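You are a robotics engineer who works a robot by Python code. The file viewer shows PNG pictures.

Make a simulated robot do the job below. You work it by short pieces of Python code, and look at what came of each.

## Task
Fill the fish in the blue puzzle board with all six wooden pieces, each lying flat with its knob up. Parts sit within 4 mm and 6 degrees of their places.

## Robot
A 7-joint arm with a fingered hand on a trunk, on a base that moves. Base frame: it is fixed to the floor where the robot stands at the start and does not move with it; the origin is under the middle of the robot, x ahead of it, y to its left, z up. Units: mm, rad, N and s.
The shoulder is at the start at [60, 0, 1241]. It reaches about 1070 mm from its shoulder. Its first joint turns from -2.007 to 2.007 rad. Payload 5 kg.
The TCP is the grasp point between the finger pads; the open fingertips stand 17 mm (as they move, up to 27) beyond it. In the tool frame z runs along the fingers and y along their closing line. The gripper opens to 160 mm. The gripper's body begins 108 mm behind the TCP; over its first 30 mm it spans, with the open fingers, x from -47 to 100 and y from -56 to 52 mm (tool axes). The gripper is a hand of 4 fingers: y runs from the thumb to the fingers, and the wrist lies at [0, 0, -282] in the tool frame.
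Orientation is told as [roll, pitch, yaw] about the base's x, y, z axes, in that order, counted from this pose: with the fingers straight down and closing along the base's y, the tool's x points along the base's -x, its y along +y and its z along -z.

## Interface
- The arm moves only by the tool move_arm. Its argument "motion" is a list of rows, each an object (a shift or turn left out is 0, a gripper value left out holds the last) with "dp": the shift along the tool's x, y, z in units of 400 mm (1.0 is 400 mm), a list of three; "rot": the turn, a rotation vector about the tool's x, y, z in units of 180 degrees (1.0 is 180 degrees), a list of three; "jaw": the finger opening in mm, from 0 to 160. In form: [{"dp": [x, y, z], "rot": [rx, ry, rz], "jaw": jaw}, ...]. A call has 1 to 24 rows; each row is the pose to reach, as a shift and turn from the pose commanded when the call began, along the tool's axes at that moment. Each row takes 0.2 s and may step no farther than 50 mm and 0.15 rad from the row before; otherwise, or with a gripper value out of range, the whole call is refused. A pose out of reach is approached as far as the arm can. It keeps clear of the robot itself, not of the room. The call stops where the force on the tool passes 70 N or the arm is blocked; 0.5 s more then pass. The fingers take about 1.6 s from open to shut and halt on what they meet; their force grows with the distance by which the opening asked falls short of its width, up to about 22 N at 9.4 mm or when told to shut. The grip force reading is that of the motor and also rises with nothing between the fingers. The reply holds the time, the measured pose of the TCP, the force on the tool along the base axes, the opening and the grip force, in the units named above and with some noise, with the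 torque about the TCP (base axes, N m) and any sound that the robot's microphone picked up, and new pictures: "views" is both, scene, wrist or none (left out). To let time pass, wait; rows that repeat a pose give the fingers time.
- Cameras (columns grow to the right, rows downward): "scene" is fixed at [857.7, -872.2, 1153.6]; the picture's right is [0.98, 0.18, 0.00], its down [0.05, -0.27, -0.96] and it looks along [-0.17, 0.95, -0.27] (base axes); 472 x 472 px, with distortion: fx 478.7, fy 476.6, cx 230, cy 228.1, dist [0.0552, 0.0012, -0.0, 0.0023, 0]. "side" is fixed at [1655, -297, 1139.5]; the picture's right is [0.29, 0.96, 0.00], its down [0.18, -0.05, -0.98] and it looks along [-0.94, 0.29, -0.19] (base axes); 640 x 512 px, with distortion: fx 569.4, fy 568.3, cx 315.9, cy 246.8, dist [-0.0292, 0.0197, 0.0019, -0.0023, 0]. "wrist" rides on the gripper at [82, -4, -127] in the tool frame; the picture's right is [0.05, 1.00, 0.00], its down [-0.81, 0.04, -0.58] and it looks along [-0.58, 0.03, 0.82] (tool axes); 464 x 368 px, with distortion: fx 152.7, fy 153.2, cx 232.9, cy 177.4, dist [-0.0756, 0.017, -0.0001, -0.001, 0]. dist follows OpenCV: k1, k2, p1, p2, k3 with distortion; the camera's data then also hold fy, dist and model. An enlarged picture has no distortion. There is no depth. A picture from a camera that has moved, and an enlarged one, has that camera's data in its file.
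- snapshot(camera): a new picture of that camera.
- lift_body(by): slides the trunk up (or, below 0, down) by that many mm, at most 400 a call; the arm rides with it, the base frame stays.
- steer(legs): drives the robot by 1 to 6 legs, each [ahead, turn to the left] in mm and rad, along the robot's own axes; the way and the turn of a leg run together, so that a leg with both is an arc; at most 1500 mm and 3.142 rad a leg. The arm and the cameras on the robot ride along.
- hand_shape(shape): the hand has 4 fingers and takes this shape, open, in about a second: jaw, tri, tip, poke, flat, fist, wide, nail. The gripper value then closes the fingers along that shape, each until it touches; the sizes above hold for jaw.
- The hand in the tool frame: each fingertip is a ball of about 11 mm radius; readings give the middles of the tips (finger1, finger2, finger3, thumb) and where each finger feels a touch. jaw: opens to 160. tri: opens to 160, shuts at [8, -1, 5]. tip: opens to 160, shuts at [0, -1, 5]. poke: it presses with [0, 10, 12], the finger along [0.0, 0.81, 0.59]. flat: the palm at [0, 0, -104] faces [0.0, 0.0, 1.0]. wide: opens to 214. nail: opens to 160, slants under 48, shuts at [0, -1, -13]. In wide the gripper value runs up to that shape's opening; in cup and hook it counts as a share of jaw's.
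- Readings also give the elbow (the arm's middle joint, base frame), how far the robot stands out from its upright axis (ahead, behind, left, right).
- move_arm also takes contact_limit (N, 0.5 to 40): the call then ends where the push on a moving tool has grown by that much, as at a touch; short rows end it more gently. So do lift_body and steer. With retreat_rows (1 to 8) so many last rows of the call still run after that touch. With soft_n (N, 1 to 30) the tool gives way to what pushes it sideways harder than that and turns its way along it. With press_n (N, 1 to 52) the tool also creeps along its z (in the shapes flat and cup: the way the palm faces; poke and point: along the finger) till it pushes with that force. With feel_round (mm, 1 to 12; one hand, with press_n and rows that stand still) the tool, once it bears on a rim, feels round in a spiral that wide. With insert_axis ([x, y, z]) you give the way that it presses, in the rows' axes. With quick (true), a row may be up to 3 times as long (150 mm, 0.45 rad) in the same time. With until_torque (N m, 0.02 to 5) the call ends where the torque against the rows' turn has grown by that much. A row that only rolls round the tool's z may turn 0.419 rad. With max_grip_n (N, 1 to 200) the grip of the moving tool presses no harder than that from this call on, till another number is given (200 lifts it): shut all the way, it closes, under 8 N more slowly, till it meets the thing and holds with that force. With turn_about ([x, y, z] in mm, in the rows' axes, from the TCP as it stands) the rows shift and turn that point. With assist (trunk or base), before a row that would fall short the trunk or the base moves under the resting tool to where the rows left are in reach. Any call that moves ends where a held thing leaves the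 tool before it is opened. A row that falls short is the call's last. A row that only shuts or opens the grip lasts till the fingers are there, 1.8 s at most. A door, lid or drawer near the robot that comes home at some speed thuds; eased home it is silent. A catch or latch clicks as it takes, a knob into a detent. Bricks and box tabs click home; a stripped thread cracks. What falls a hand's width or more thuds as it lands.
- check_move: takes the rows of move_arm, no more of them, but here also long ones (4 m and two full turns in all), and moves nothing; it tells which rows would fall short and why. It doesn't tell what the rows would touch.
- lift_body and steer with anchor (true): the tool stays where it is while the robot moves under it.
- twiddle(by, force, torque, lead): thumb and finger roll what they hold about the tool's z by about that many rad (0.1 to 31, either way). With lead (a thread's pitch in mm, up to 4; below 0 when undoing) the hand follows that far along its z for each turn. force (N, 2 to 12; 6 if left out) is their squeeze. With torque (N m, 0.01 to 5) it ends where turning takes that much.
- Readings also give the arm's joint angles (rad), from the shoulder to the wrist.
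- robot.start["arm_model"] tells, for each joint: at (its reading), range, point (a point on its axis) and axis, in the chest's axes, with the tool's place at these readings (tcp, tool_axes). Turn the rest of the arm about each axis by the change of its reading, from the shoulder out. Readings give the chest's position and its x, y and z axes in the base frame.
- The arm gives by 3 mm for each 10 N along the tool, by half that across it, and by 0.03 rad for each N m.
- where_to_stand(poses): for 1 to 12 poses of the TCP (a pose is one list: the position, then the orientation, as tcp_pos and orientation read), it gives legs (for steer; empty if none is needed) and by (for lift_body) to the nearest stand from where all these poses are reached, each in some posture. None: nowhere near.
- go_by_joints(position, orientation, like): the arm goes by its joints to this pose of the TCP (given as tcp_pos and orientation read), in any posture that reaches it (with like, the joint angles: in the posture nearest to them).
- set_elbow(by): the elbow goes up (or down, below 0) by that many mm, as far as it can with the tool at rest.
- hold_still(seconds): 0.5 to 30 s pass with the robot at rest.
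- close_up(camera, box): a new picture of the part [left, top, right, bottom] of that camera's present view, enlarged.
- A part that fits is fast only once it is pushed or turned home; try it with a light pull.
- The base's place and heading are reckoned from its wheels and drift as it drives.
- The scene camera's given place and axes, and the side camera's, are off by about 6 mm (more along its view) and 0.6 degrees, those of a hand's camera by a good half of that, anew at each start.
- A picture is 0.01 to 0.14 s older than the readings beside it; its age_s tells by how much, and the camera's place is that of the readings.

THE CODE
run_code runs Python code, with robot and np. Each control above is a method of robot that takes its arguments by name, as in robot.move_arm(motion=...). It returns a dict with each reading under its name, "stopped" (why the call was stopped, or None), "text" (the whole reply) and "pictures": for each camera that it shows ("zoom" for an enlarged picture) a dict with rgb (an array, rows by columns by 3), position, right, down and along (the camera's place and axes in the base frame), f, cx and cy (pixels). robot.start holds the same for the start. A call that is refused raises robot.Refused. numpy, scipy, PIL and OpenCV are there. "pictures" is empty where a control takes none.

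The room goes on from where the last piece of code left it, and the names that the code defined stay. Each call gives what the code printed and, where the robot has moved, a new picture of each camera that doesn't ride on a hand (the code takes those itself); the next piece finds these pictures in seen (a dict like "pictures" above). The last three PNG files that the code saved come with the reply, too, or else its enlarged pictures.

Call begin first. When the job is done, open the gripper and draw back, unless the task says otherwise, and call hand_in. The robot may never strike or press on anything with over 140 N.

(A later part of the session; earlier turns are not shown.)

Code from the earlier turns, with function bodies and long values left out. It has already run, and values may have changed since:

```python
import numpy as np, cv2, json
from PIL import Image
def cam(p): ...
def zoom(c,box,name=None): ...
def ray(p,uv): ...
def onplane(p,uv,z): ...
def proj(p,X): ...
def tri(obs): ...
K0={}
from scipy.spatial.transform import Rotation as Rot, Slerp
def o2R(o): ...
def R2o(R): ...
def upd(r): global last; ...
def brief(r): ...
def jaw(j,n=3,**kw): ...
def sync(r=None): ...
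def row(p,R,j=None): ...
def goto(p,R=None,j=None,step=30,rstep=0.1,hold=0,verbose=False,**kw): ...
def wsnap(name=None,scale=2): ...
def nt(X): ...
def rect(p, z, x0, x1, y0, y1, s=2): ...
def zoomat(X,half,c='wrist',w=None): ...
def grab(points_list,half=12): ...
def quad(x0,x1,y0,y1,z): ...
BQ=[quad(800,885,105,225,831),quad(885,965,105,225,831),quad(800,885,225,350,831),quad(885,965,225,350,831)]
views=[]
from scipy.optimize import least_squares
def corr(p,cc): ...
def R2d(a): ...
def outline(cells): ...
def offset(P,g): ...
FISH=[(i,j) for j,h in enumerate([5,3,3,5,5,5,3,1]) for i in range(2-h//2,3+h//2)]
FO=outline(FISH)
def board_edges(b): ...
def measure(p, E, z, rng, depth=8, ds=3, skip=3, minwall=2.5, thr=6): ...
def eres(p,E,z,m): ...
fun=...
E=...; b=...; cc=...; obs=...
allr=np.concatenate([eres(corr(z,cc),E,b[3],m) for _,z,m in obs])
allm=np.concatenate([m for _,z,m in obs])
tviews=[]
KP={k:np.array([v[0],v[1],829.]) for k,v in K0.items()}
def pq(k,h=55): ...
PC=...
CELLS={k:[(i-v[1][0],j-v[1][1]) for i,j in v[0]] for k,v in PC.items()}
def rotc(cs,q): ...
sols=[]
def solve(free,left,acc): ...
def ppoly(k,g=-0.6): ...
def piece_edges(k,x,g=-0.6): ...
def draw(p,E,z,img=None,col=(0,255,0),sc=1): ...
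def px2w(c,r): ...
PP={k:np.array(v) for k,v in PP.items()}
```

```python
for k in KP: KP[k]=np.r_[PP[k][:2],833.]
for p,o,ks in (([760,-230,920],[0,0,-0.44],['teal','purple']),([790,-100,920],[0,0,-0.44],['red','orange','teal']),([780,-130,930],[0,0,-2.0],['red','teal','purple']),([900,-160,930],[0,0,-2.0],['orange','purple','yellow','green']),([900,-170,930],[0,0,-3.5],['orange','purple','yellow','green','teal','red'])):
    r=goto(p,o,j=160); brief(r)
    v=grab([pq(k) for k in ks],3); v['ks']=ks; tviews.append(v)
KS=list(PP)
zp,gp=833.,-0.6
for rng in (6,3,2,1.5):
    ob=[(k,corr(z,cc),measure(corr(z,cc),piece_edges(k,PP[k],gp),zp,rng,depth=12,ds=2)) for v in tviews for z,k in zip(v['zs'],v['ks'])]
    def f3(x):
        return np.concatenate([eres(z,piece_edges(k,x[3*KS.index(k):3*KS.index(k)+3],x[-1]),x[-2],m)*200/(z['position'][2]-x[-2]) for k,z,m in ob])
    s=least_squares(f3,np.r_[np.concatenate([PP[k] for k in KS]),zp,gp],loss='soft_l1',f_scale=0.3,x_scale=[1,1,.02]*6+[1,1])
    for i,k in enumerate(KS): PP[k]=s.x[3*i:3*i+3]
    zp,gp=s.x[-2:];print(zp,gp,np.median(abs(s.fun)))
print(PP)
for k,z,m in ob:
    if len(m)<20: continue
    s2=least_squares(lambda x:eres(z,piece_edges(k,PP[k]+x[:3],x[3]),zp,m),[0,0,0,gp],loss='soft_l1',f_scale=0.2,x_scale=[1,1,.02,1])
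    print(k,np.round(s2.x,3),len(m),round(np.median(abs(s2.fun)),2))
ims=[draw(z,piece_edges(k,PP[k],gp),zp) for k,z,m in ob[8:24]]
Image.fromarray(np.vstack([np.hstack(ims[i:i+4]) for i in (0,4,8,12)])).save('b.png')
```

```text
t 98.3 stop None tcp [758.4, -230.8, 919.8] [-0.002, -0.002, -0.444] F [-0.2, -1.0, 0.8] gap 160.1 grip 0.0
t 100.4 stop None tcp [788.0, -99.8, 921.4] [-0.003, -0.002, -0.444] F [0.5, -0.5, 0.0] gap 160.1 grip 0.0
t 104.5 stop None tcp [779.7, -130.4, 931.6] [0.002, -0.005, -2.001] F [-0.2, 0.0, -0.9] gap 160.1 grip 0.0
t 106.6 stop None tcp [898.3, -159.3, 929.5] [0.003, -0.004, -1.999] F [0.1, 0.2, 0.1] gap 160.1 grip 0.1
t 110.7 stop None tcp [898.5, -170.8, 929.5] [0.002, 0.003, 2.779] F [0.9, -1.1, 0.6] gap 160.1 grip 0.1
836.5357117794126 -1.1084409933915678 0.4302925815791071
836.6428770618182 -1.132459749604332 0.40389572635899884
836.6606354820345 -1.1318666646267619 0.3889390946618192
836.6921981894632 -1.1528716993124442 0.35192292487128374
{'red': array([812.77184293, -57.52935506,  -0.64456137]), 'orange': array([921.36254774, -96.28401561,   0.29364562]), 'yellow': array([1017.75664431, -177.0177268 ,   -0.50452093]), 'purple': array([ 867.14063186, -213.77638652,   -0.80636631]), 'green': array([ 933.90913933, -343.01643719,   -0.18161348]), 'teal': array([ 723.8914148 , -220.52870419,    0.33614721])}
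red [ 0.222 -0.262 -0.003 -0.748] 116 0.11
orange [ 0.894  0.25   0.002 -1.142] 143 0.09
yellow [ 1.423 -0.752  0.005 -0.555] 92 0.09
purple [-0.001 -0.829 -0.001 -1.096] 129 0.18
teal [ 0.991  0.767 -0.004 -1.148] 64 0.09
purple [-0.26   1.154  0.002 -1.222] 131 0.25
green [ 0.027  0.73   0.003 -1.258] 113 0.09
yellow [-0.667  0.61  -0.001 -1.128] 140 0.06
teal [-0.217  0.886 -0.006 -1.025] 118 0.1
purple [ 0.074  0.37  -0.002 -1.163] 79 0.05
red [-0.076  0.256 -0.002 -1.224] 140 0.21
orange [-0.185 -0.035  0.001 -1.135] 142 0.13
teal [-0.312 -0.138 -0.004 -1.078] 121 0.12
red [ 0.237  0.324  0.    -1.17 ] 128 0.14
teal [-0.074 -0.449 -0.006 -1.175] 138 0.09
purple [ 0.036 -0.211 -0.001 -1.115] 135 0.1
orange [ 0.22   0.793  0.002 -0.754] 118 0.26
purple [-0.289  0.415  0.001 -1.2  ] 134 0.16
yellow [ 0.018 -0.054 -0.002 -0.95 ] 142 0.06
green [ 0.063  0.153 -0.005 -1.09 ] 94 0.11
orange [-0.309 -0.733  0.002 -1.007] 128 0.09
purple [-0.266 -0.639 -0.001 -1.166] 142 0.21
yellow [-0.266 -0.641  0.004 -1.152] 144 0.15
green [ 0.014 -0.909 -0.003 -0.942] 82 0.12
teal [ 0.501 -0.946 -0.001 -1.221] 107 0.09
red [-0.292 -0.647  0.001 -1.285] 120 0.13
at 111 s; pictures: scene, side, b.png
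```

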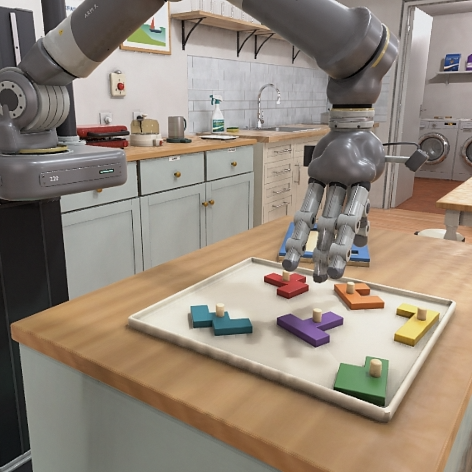

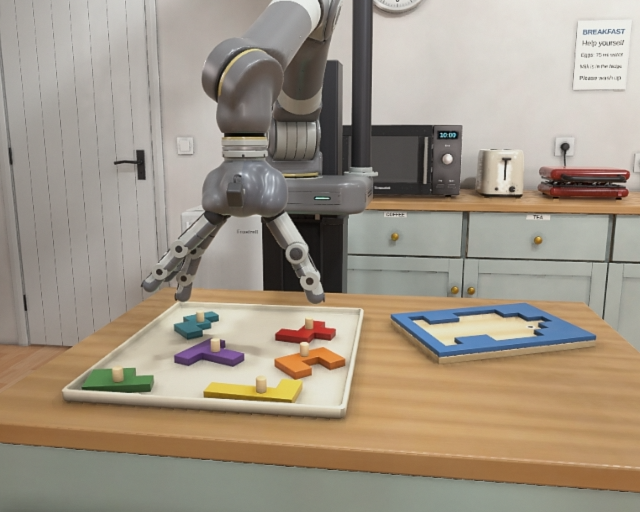

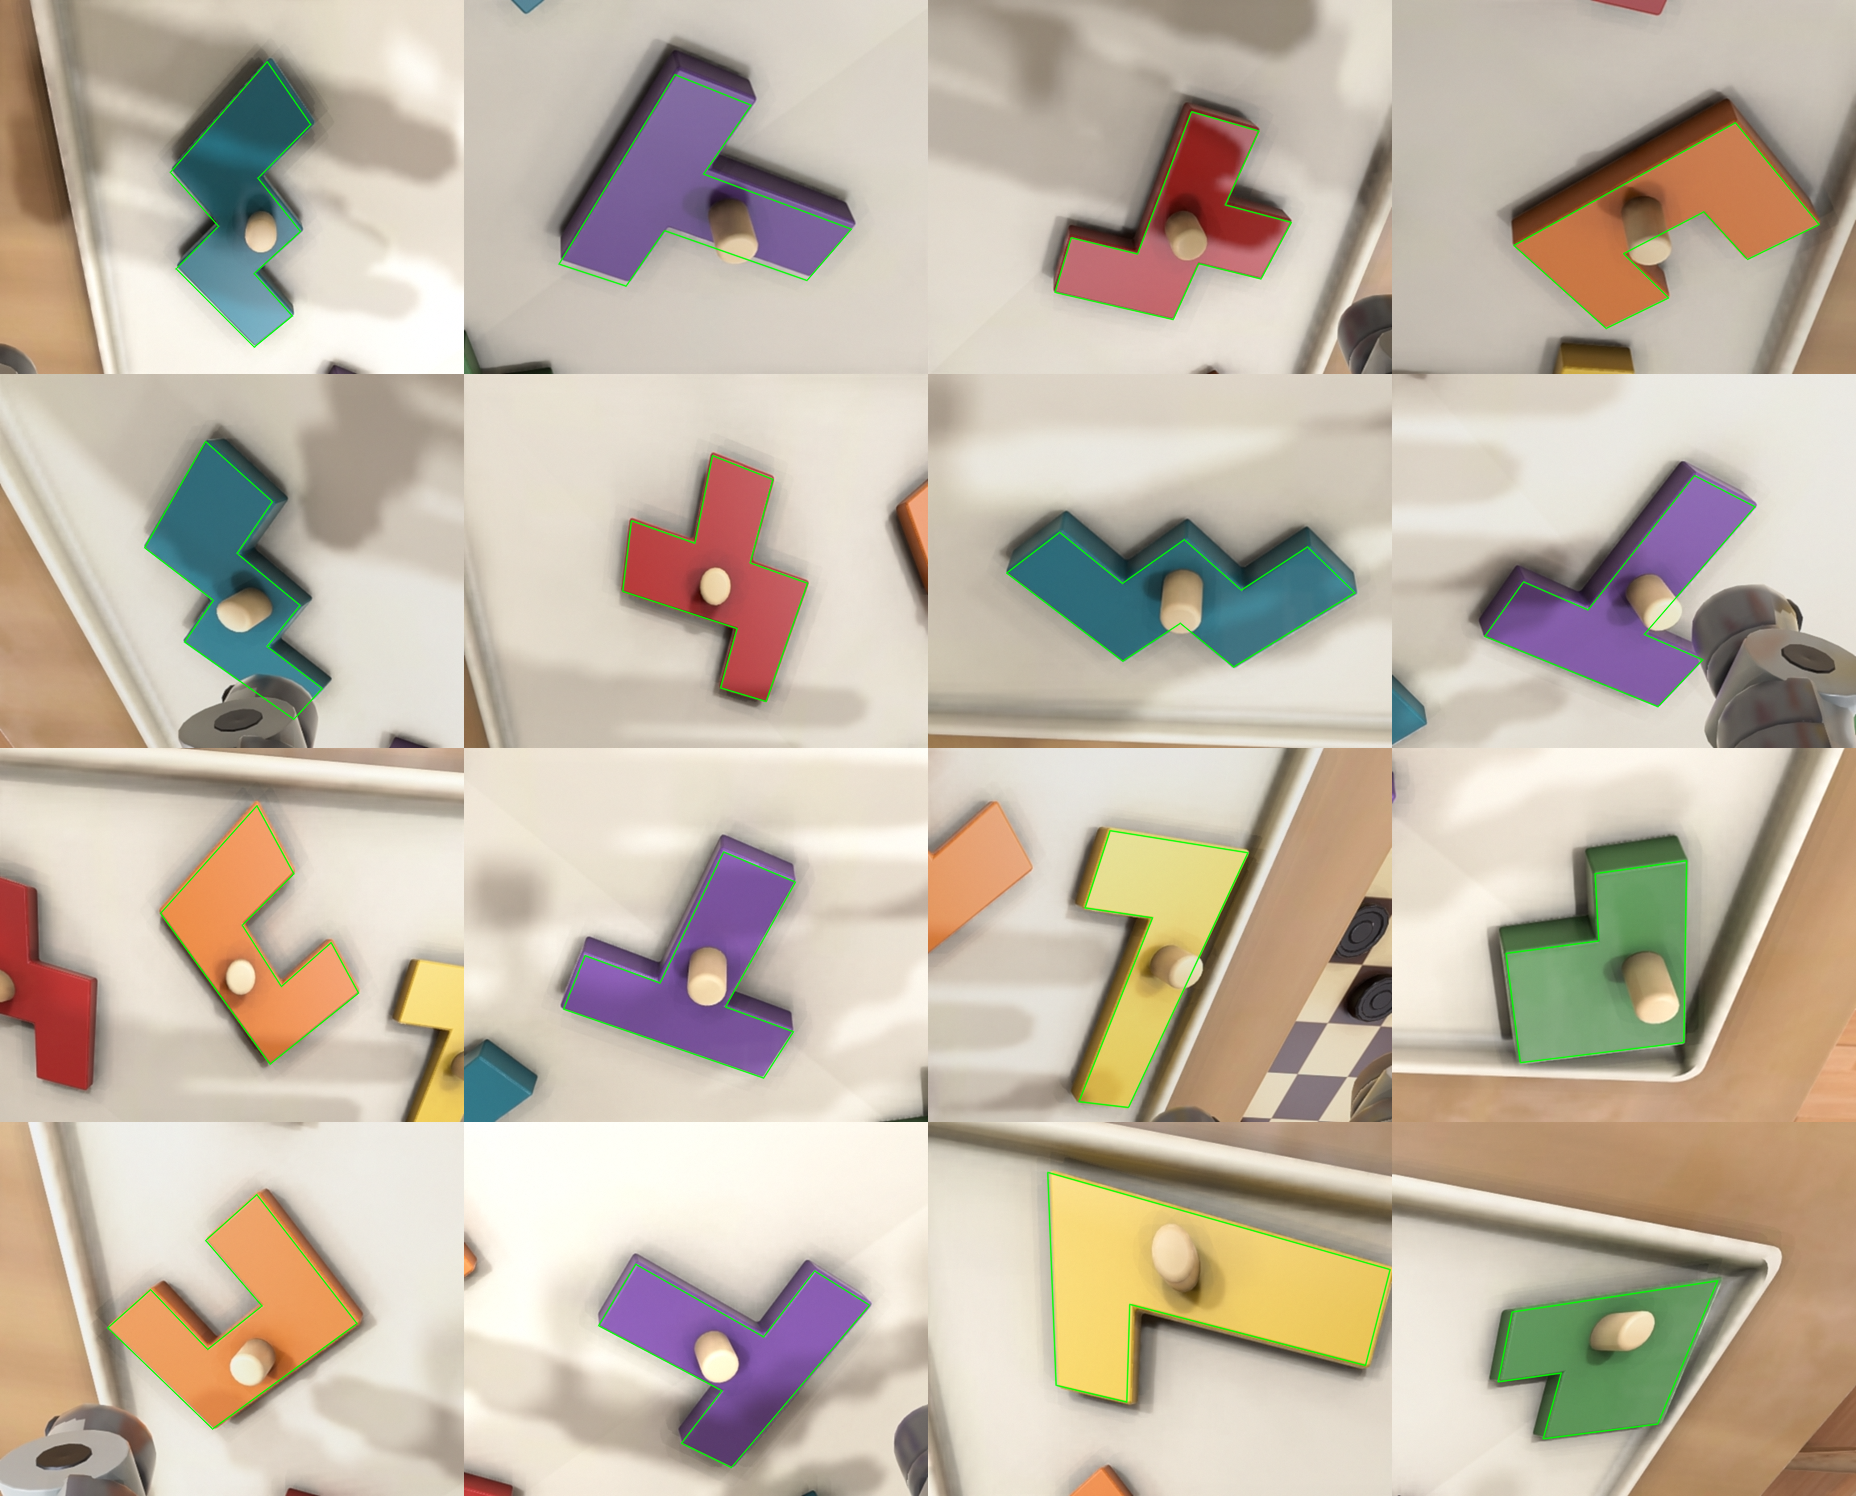

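```python
def circ(c,r,n=24): 
    P=np.array([[np.cos(a),np.sin(a)] for a in np.linspace(0,2*np.pi,n,endpoint=False)])*r+c[:2]
    return [(P[i],P[(i+1)%n]) for i in range(n)]
ims=[]
for idx in (2,6,8,9,10,11,14,15,18,19,21,23):
    k,z,m=ob[idx]
    s2=least_squares(lambda x:eres(z,piece_edges(k,PP[k]+x[:3],gp),zp,m),[0,0,0],loss='soft_l1',f_scale=0.2,x_scale=[1,1,.02])
    x=PP[k]+s2.x
    im=draw(z,circ(x,6.5),zp,sc=3); im=draw(z,circ(x,6.5),zp+18,im,sc=3,col=(0,0,255)); im=draw(z,piece_edges(k,x,-1),zp-12,im,sc=3,col=(255,0,255))
    u,v=(proj(z,[[*x[:2],zp+5]])[0]*3).astype(int)
    im=np.pad(im,((200,200),(200,200),(0,0)));ims.append(im[v:v+400,u:u+400])
Image.fromarray(np.vstack([np.hstack(ims[i:i+4]) for i in (0,4,8)])).save('b.png')
z=corr(views[15]['zs'][1],cc);E=board_edges(b)
im=draw(z,E[:len(FO)],b[3],sc=2);im=draw(z,E[:len(FO)],b[3]-8,im,sc=2,col=(255,0,0))
z=corr(views[16]['zs'][1],cc)
im2=draw(z,E[:len(FO)],b[3],sc=2);im2=draw(z,E[:len(FO)],b[3]-8,im2,sc=2,col=(255,0,0))
Image.fromarray(np.hstack([im,im2])).save('a.png')
def eye(z):
    uv=proj(z,[[*(R2d(b[2])@np.array([18,76])+b[:2]),b[3]-8]])[0]
    u,v=uv.astype(int)
    if not(40<u<424 and 40<v<330): return None
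    g=z['rgb'][v-30:v+30,u-30:u+30].astype(float).mean(2);m=(g<110).astype(np.uint8)
    n,lab,st,ce=cv2.connectedComponentsWithStats(m)
    c=[(np.linalg.norm(ce[i]-30),ce[i]) for i in range(1,n) if 40<st[i,4]<900 and st[i,4]/(st[i,2]*st[i,3])>0.65 and st[i,0]>0 and st[i,1]>0 and st[i,0]+st[i,2]<60 and st[i,1]+st[i,3]<60]
    return None if not c else min(c,key=lambda a:a[0])[1]+[u-30,v-30]
eo=[(corr(v['zs'][3],cc),eye(corr(v['zs'][3],cc))) for v in views];eo=[e for e in eo if e[1] is not None]
print(tri(eo))
```

```text
(array([900.28216381, 298.32052425, 831.15942566]), [0.48729863158189074, 0.3341209406220805, 0.4511950378068387, 0.8094840065951249, 0.6868727116718855, 0.26893594864866893, 0.5217452262089659, 0.9193175780988234, 0.25372879523578107, 0.9281204799507689, 0.8705837766601555])
at 111 s; pictures: b.png, a.png
```

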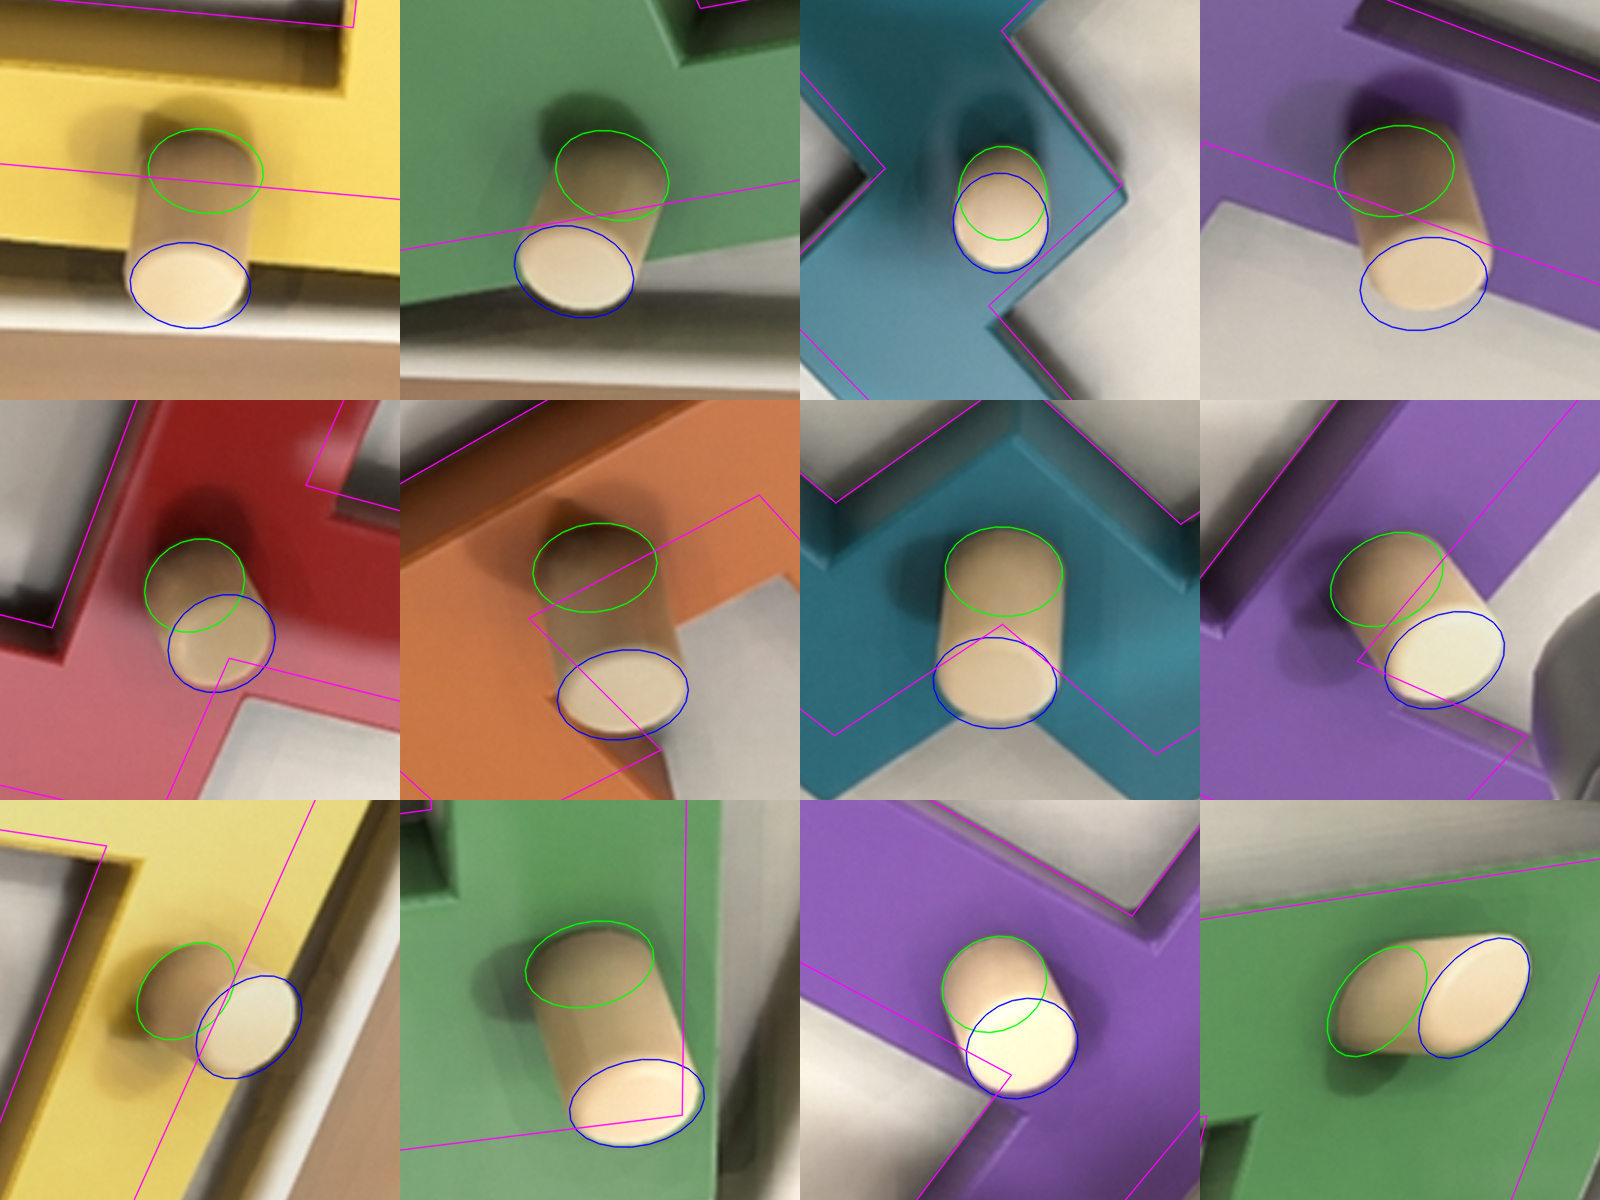

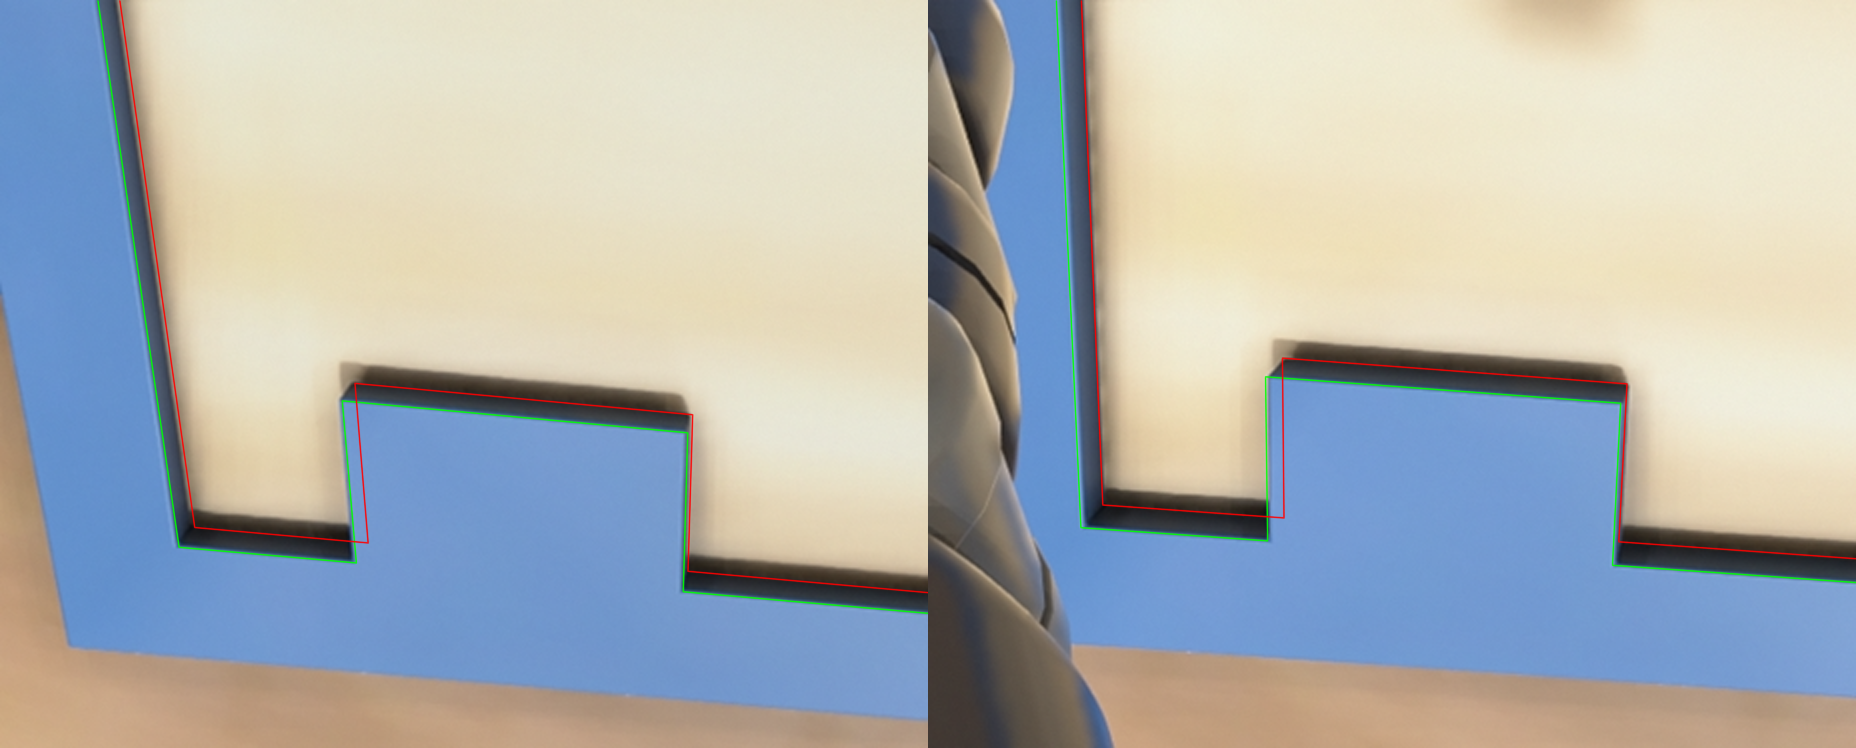

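```python
SOL=sols[0]
def T4(R,p): T=np.eye(4);T[:3,:3]=R;T[:3,3]=p;return T
def Tz(x,y,a,z): return T4(Rot.from_rotvec([0,0,a]).as_matrix(),[x,y,z])
def inv(T): return np.linalg.inv(T)
def camin(p,T):
    q=dict(p);R=T[:3,:3].T
    q['position']=R@(np.array(p['position'])-T[:3,3])
    for a in('right','down','along'):q[a]=R@p[a]
    return q
def dT(x): return T4(Rot.from_rotvec(x[3:6]).as_matrix(),x[:3])
def show(T):
    e=Rot.from_matrix(T[:3,:3]).as_euler('xyz'); return '%s rpy %s'%(np.round(T[:3,3],2),np.round(e,4))
HUE={'red':(357,18,.25),'orange':(22,12,.35),'yellow':(48,10,.35),'purple':(270,22,.2),'green':(125,30,.2),'teal':(193,14,.25),'board':(215,14,.2)}
def hue_ok(p,X,k):
    uv=proj(p,X);H,W=p['rgb'].shape[:2]
    u=np.clip(uv[:,0].round().astype(int),0,W-1);v=np.clip(uv[:,1].round().astype(int),0,H-1)
    hsv=cv2.cvtColor((p['rgb'][v,u][None]/255).astype(np.float32),cv2.COLOR_RGB2HSV)[0]
    h,dh,sm=HUE[k]
    return (abs((hsv[:,0]-h+180)%360-180)<dh)&(hsv[:,1]>sm)&(hsv[:,2]>0.12)
def meas_obj(pl,E,k,rng,depth,ds=2,z=0.,sel=None,thr=4):
    m=measure(pl,E,z,rng,depth=depth,ds=ds,skip=2.5,thr=thr)
    if len(m)==0: return m
    X=onplane(pl,m[:,1:3],z);kk=m[:,0].astype(int)
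    A=np.array([e[0] for e in E])[kk];B=np.array([e[1] for e in E])[kk];t=(B-A)/np.linalg.norm(B-A,axis=1,keepdims=True)
    n=np.stack([t[:,1],-t[:,0],0*t[:,0]],1)
    ok=hue_ok(pl,X-1.2*n,k)&hue_ok(pl,X-2.5*n,k)
    if k!='board' and z==0:
        c=np.array(pl['position'])
        for hh in np.linspace(0,18,7):
            Y=X+(c-X)*(hh/c[2]); ok&=np.linalg.norm(Y[:,:2],axis=1)>8.5
    return m[ok]
GP=-1.12
def local_edges(k):
    return board_edges([0,0,0,0,28,0.63,92,134]) if k=='board' else piece_edges(k,np.zeros(3),GP)
def fit(k,cams,T,dof=(0,1,5),rngs=(4,2,1.2),prior=None):
    E=local_edges(k);dof=list(dof)
    for rng in rngs:
        ms=[meas_obj(camin(c,T),E,k,rng,8 if k=='board' else 12,ds=3 if k=='board' else 1.5) for c in cams]
        def f(x):
            d=np.zeros(6);d[dof]=x;T2=T@dT(d)
            r=[eres(camin(c,T2),E,0,m)*camin(c,T)['position'][2]/camin(c,T2)['position'][2] for c,m in zip(cams,ms)]
            if prior: r.append(prior(T2))
            return np.concatenate(r)
        s=least_squares(f,np.zeros(len(dof)),loss='cauchy',f_scale=max(0.15,rng/6),x_scale=np.array([1,1,1,.02,.02,.02])[dof])
        d=np.zeros(6);d[dof]=s.x;T=T@dT(d)
    return T,{'n':len(s.fun),'med':round(float(np.median(abs(s.fun))),3),'in':round(float(np.mean(abs(s.fun)<0.35)),2),'ms':ms}
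def overlay(c,items,sc=2):
    im=None
    for k,T,col in items: im=draw(camin(c,T),local_edges(k),0,im,col,sc)
    return im
def Ttool(r): return T4(o2R(r['orientation']),r['tcp_pos'])
w_=robot.start['pictures']['wrist']
Tcams=[inv(Ttool(v['r']))@T4(np.stack([v['w']['right'],v['w']['down'],v['w']['along']],1),v['w']['position']) for v in views+tviews]
TC=T4(Rot.from_matrix([t[:3,:3] for t in Tcams]).mean().as_matrix(),np.mean([t[:3,3] for t in Tcams],0))
print(show(TC),np.std([t[:3,3] for t in Tcams],0))
print([ (z['position']) for z in tviews[-1]['zs']])
def intool(z):
    # calibrated camera of this picture, in the tool frame
    q=dict(z);q['position']=TC[:3,3].copy();q['right'],q['down'],q['along']=TC[:3,:3].T
    return corr(q,cc)
def toolpose(z):
    Rc=Rot.from_matrix(np.stack([z['right'],z['down'],z['along']],1)).as_matrix()
    return T4(Rc,z['position'])@inv(TC)
TP={k:Tz(*PP[k],zp) for k in KS}
TB=Tz(b[0],b[1],b[2],b[3])
def target(k):
    q,o=SOL[k]; return Tz((o[0]-2)*28,(o[1]-3.5)*28,q*np.pi/2,4.0)
PIN=np.array([0,-1.05,0])
def grasp_pose(k,yaw,h=18.5,lean=0):
    R=o2R([0,0,yaw])@Rot.from_rotvec([0,lean,0]).as_matrix()
    c=TP[k][:3,3]+[0,0,h-5]
    return c-R@(PIN+[0,0,5]),R
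p,R=grasp_pose('orange',-1.277)
goto([900,-130,930],[0,0,-2.4],j=100)
r=goto(p+[0,0,70],R,j=40);r=goto(p+[0,0,28],R,j=40,hold=3);print(r['text'])
w=wsnap('w.png')
```

```text
[  81.62   -4.08 -127.05] rpy [-0.6155  0.0005  1.5192] [0.82514045 0.76699682 0.95648567]
[array([ 977.5, -195.3, 1058.1]), array([ 977.5, -195.3, 1058.1]), array([ 977.5, -195.3, 1058.1]), array([ 977.5, -195.3, 1058.1]), array([ 977.5, -195.3, 1058.1]), array([ 977.5, -195.3, 1058.1])]
t: 118.0
tcp_pos: [923.2, -96.7, 885.0]
orientation: [-0.002, 0.0, -1.277]
ft_force: [0.2, -0.6, 0.0]
mean force: [0.55, -0.13, -0.3]
ft_torque: [-0.01, 0.0, 0.0]
finger_gap: 39.4
grip_force: 0.2
shape: tip
fingertips: [[30.1, 124.9, -15.1], [0.3, 29.8, 5.5], [-30.0, 125.3, -15.1], [-0.8, -32.9, 2.9]]
joint angles: [-0.188, 0.874, 0.084, 1.326, -0.38, 1.107, -0.778]
elbow: [587.3, -29.0, 1360.9]
joints allow a turn about the tool's z of: [5.061, -2.443]
trunk travel left (down, up): [-750.0, 240.0]
robot x, y, heading: [228.1, 87.8, -0.475]
stands out: [833.0, 302.0, 345.0, 345.0]
chest position: [226.1, 85.3, 1147.4]
chest axes: [[0.889, -0.458, -0.0002], [0.458, 0.889, -0.0001], [0.0002, 0.0, 1.0]]
at 118 s; pictures: scene, side, w.png
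```

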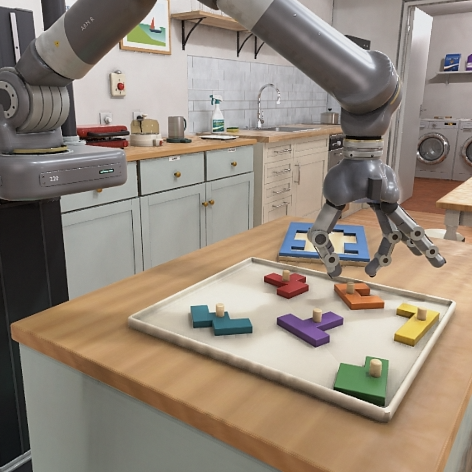

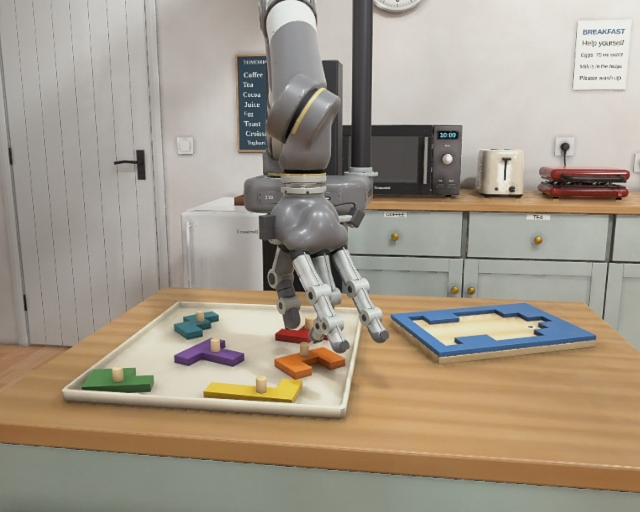

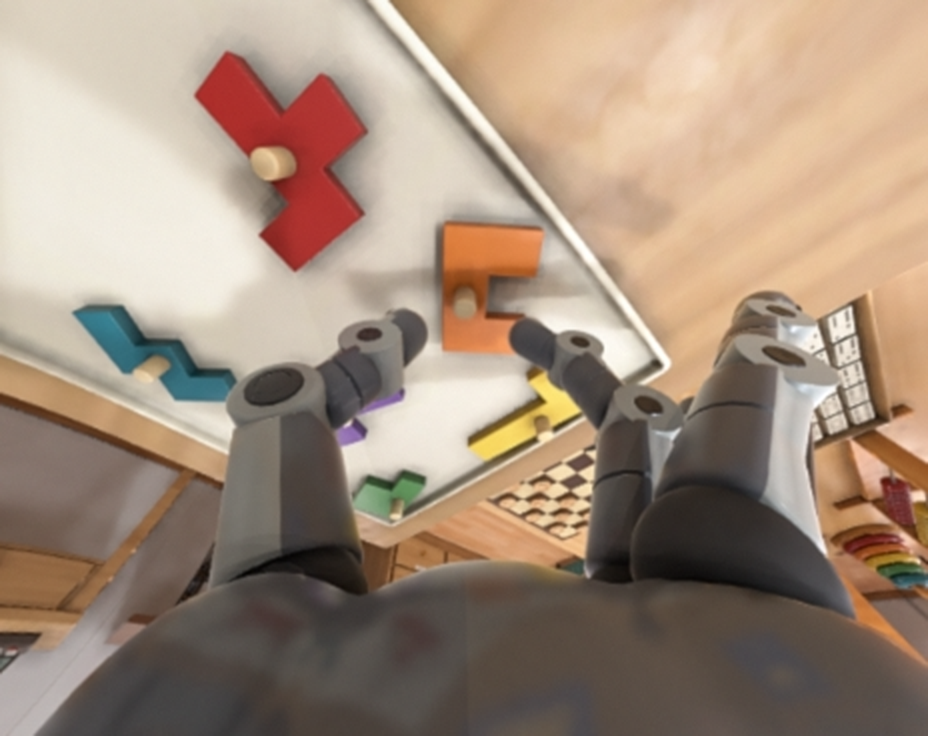

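```python
print(np.round([t[:3,3] for t in Tcams],1)[:14])
def look(k,Tw,half=6,extra=[]):
    r=upd(robot.hold_still(seconds=0.5))
    w=wsnap()
    X=(Tw@np.c_[ppoly(k),np.zeros(len(ppoly(k))),np.ones(len(ppoly(k)))].T).T[:,:3]
    z=zoomat(X,half,w=w)
    return r,w,z
r,w,z=look('orange',TP['orange'])
Tt=toolpose(z);print(show(Tt),r['tcp_pos'],r['orientation'])
c=corr(z,cc)
T,info=fit('orange',[c],TP['orange'],dof=(0,1,2,5));print(show(T),info['n'],info['med'],info['in'])
print('in tool',show(inv(Tt)@T),show(inv(Ttool(r))@T))
def drawtips(im,z,r,sc):
    ct=intool(z)
    for t in (r['fingertips'][1],r['fingertips'][3]):
        t=np.array(t);d=t-ct['position'];L=np.linalg.norm(d);d/=L
        a=np.cross(d,[0,1,0]);a/=np.linalg.norm(a);bb=np.cross(d,a)
        uv=(proj(ct,[t+11*(np.cos(q)*a+np.sin(q)*bb) for q in np.linspace(0,6.283,40)])+.5)*sc-.5
        cv2.polylines(im,[(uv*16).astype(np.int32)],True,(255,0,255),1,cv2.LINE_AA,4)
    return im
z2=zoom('wrist',[180,120,290,200])
Image.fromarray(np.hstack([overlay(c,[('orange',T,(0,255,0))]),drawtips(overlay(corr(z2,cc),[('orange',T,(0,255,0))]),z2,r,2)])).save('a.png')
```

```text
[[  81.5   -4.6 -126.2]
 [  82.6   -5.5 -128. ]
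 [  81.3   -4.5 -126.6]
 [  81.5   -3.5 -125.3]
 [  80.4   -4.4 -127.5]
 [  80.6   -4.3 -127.5]
 [  82.8   -4.1 -125.2]
 [  80.8   -4.7 -126.7]
 [  81.    -5.3 -127.8]
 [  83.3   -5.5 -127.6]
 [  81.6   -4.7 -126. ]
 [  81.6   -3.5 -126.1]
 [  82.    -4.6 -126.9]
 [  82.6   -4.1 -127. ]]
[922.25 -96.18 884.22] rpy [-3.1396  0.0021  1.8642] [923.2, -96.6, 885.2] [-0.002, -0.002, -1.277]
[920.44 -96.35 835.42] rpy [0.     0.     0.2953] 175 0.144 0.79
in tool [ 0.46 -1.69 48.8 ] rpy [-3.1395  0.0019  1.5689] [ 1.14 -2.47 49.78] rpy [-3.1396  0.002   1.5693]
at 119 s; pictures: scene, side, a.png
```

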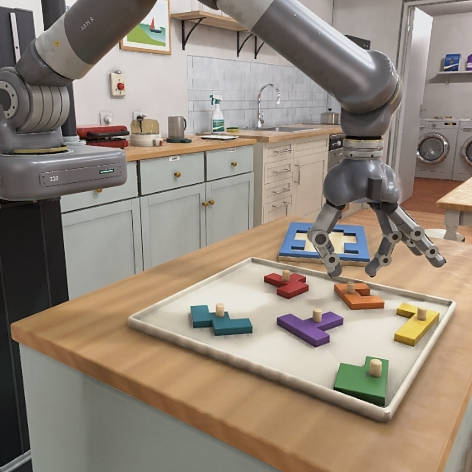

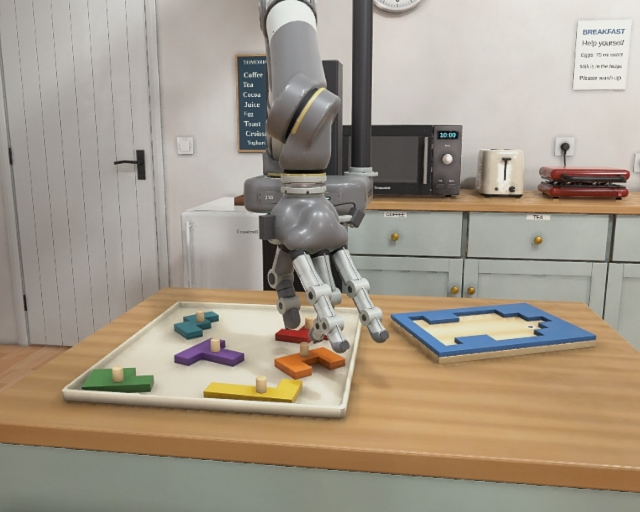

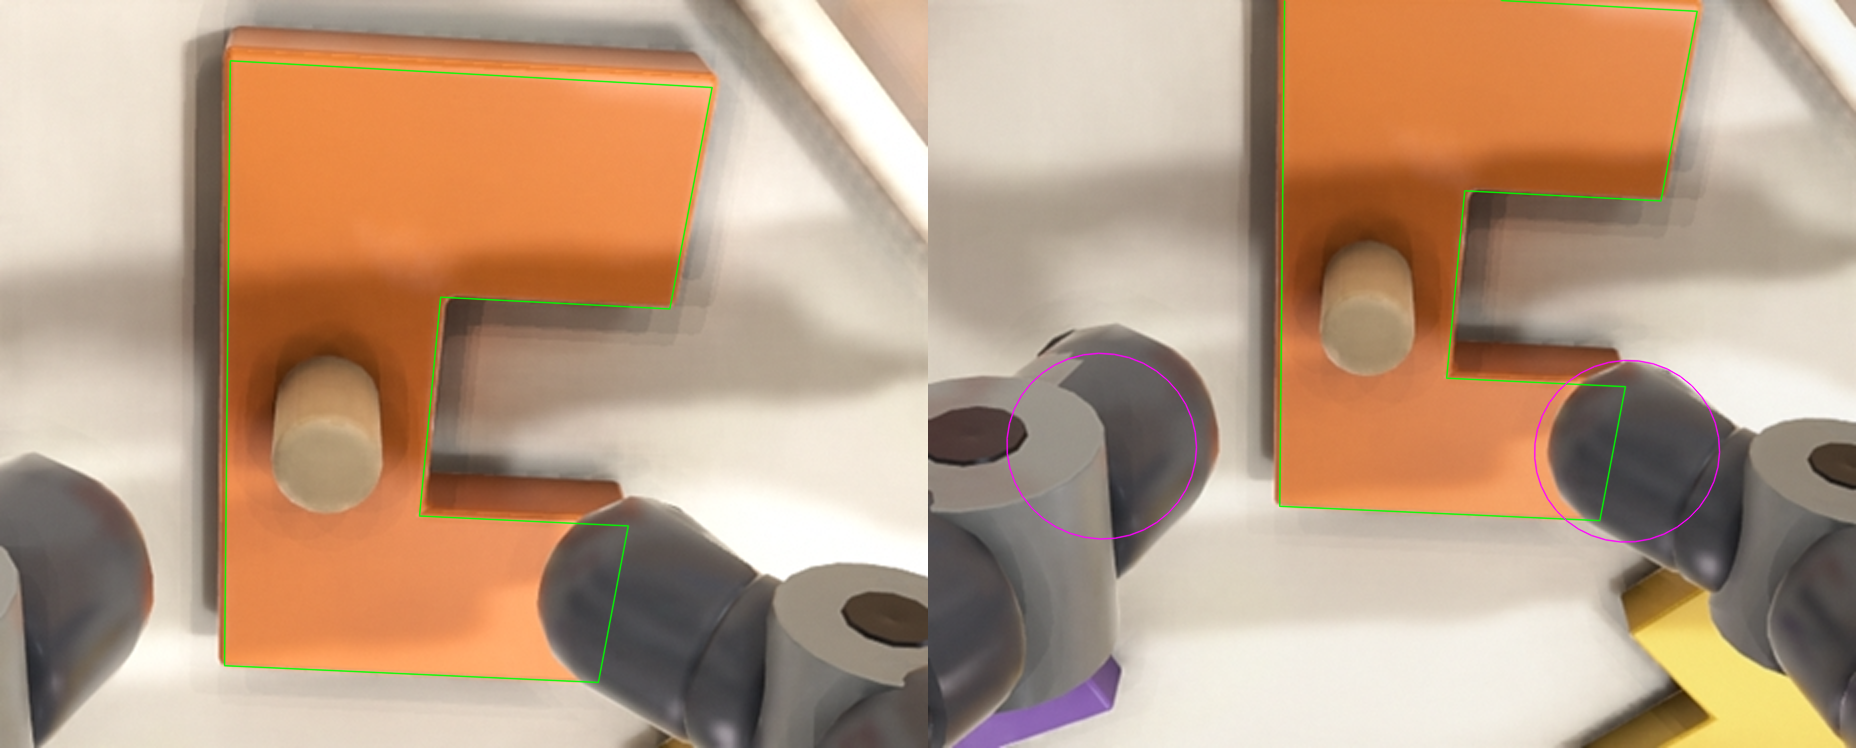

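```python
za=zoom('wrist',[250,105,280,135]);zb=zoom('wrist',[212,150,252,182]);zc=zoom('wrist',[140,30,190,70]);zd=zoom('wrist',[90,20,135,60])
Image.fromarray(np.vstack([np.hstack([za['rgb'],zb['rgb']]),np.hstack([zc['rgb'],zd['rgb']])])).resize((1392,1122),Image.BICUBIC).save('a.png')
print(za['f'],zb['f'],za['rgb'].shape)
```

```text
1817.1 1765.1 (374, 464, 3)
at 119 s; pictures: a.png
```

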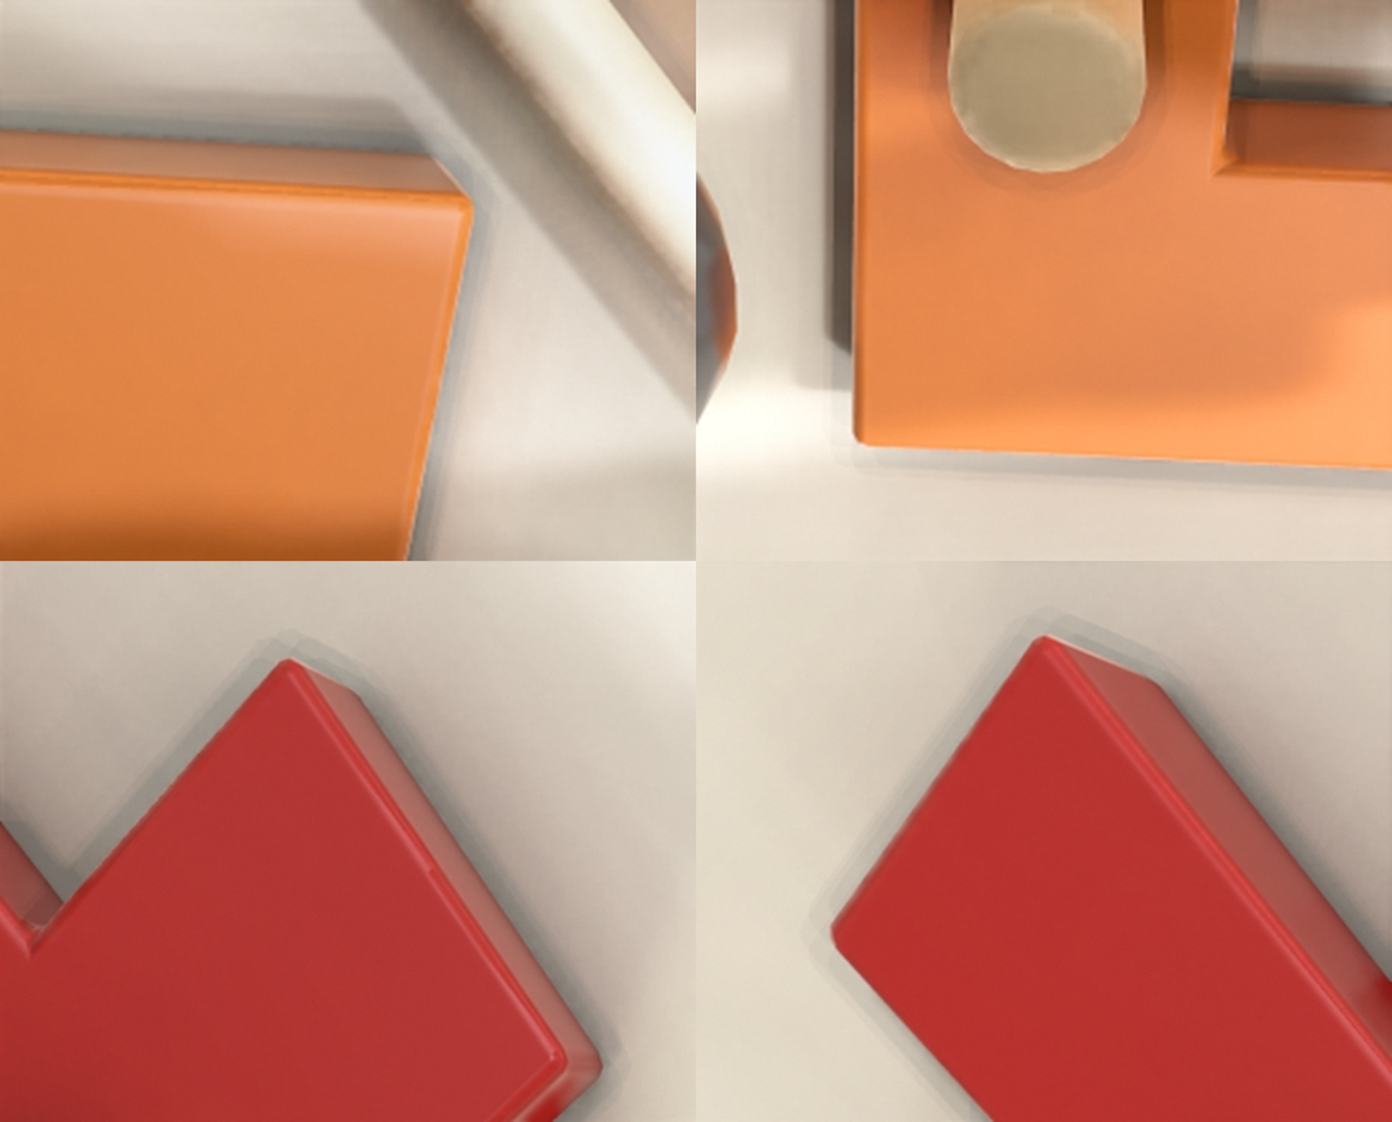

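```python
from matplotlib.path import Path as MPath
```

```text
Traceback (most recent call last):
  File "code24", line 2, in <module>
    from matplotlib.path import Path as MPath
ModuleNotFoundError: No module named 'matplotlib'
at 119 s; pictures: none, as the robot has not moved
```

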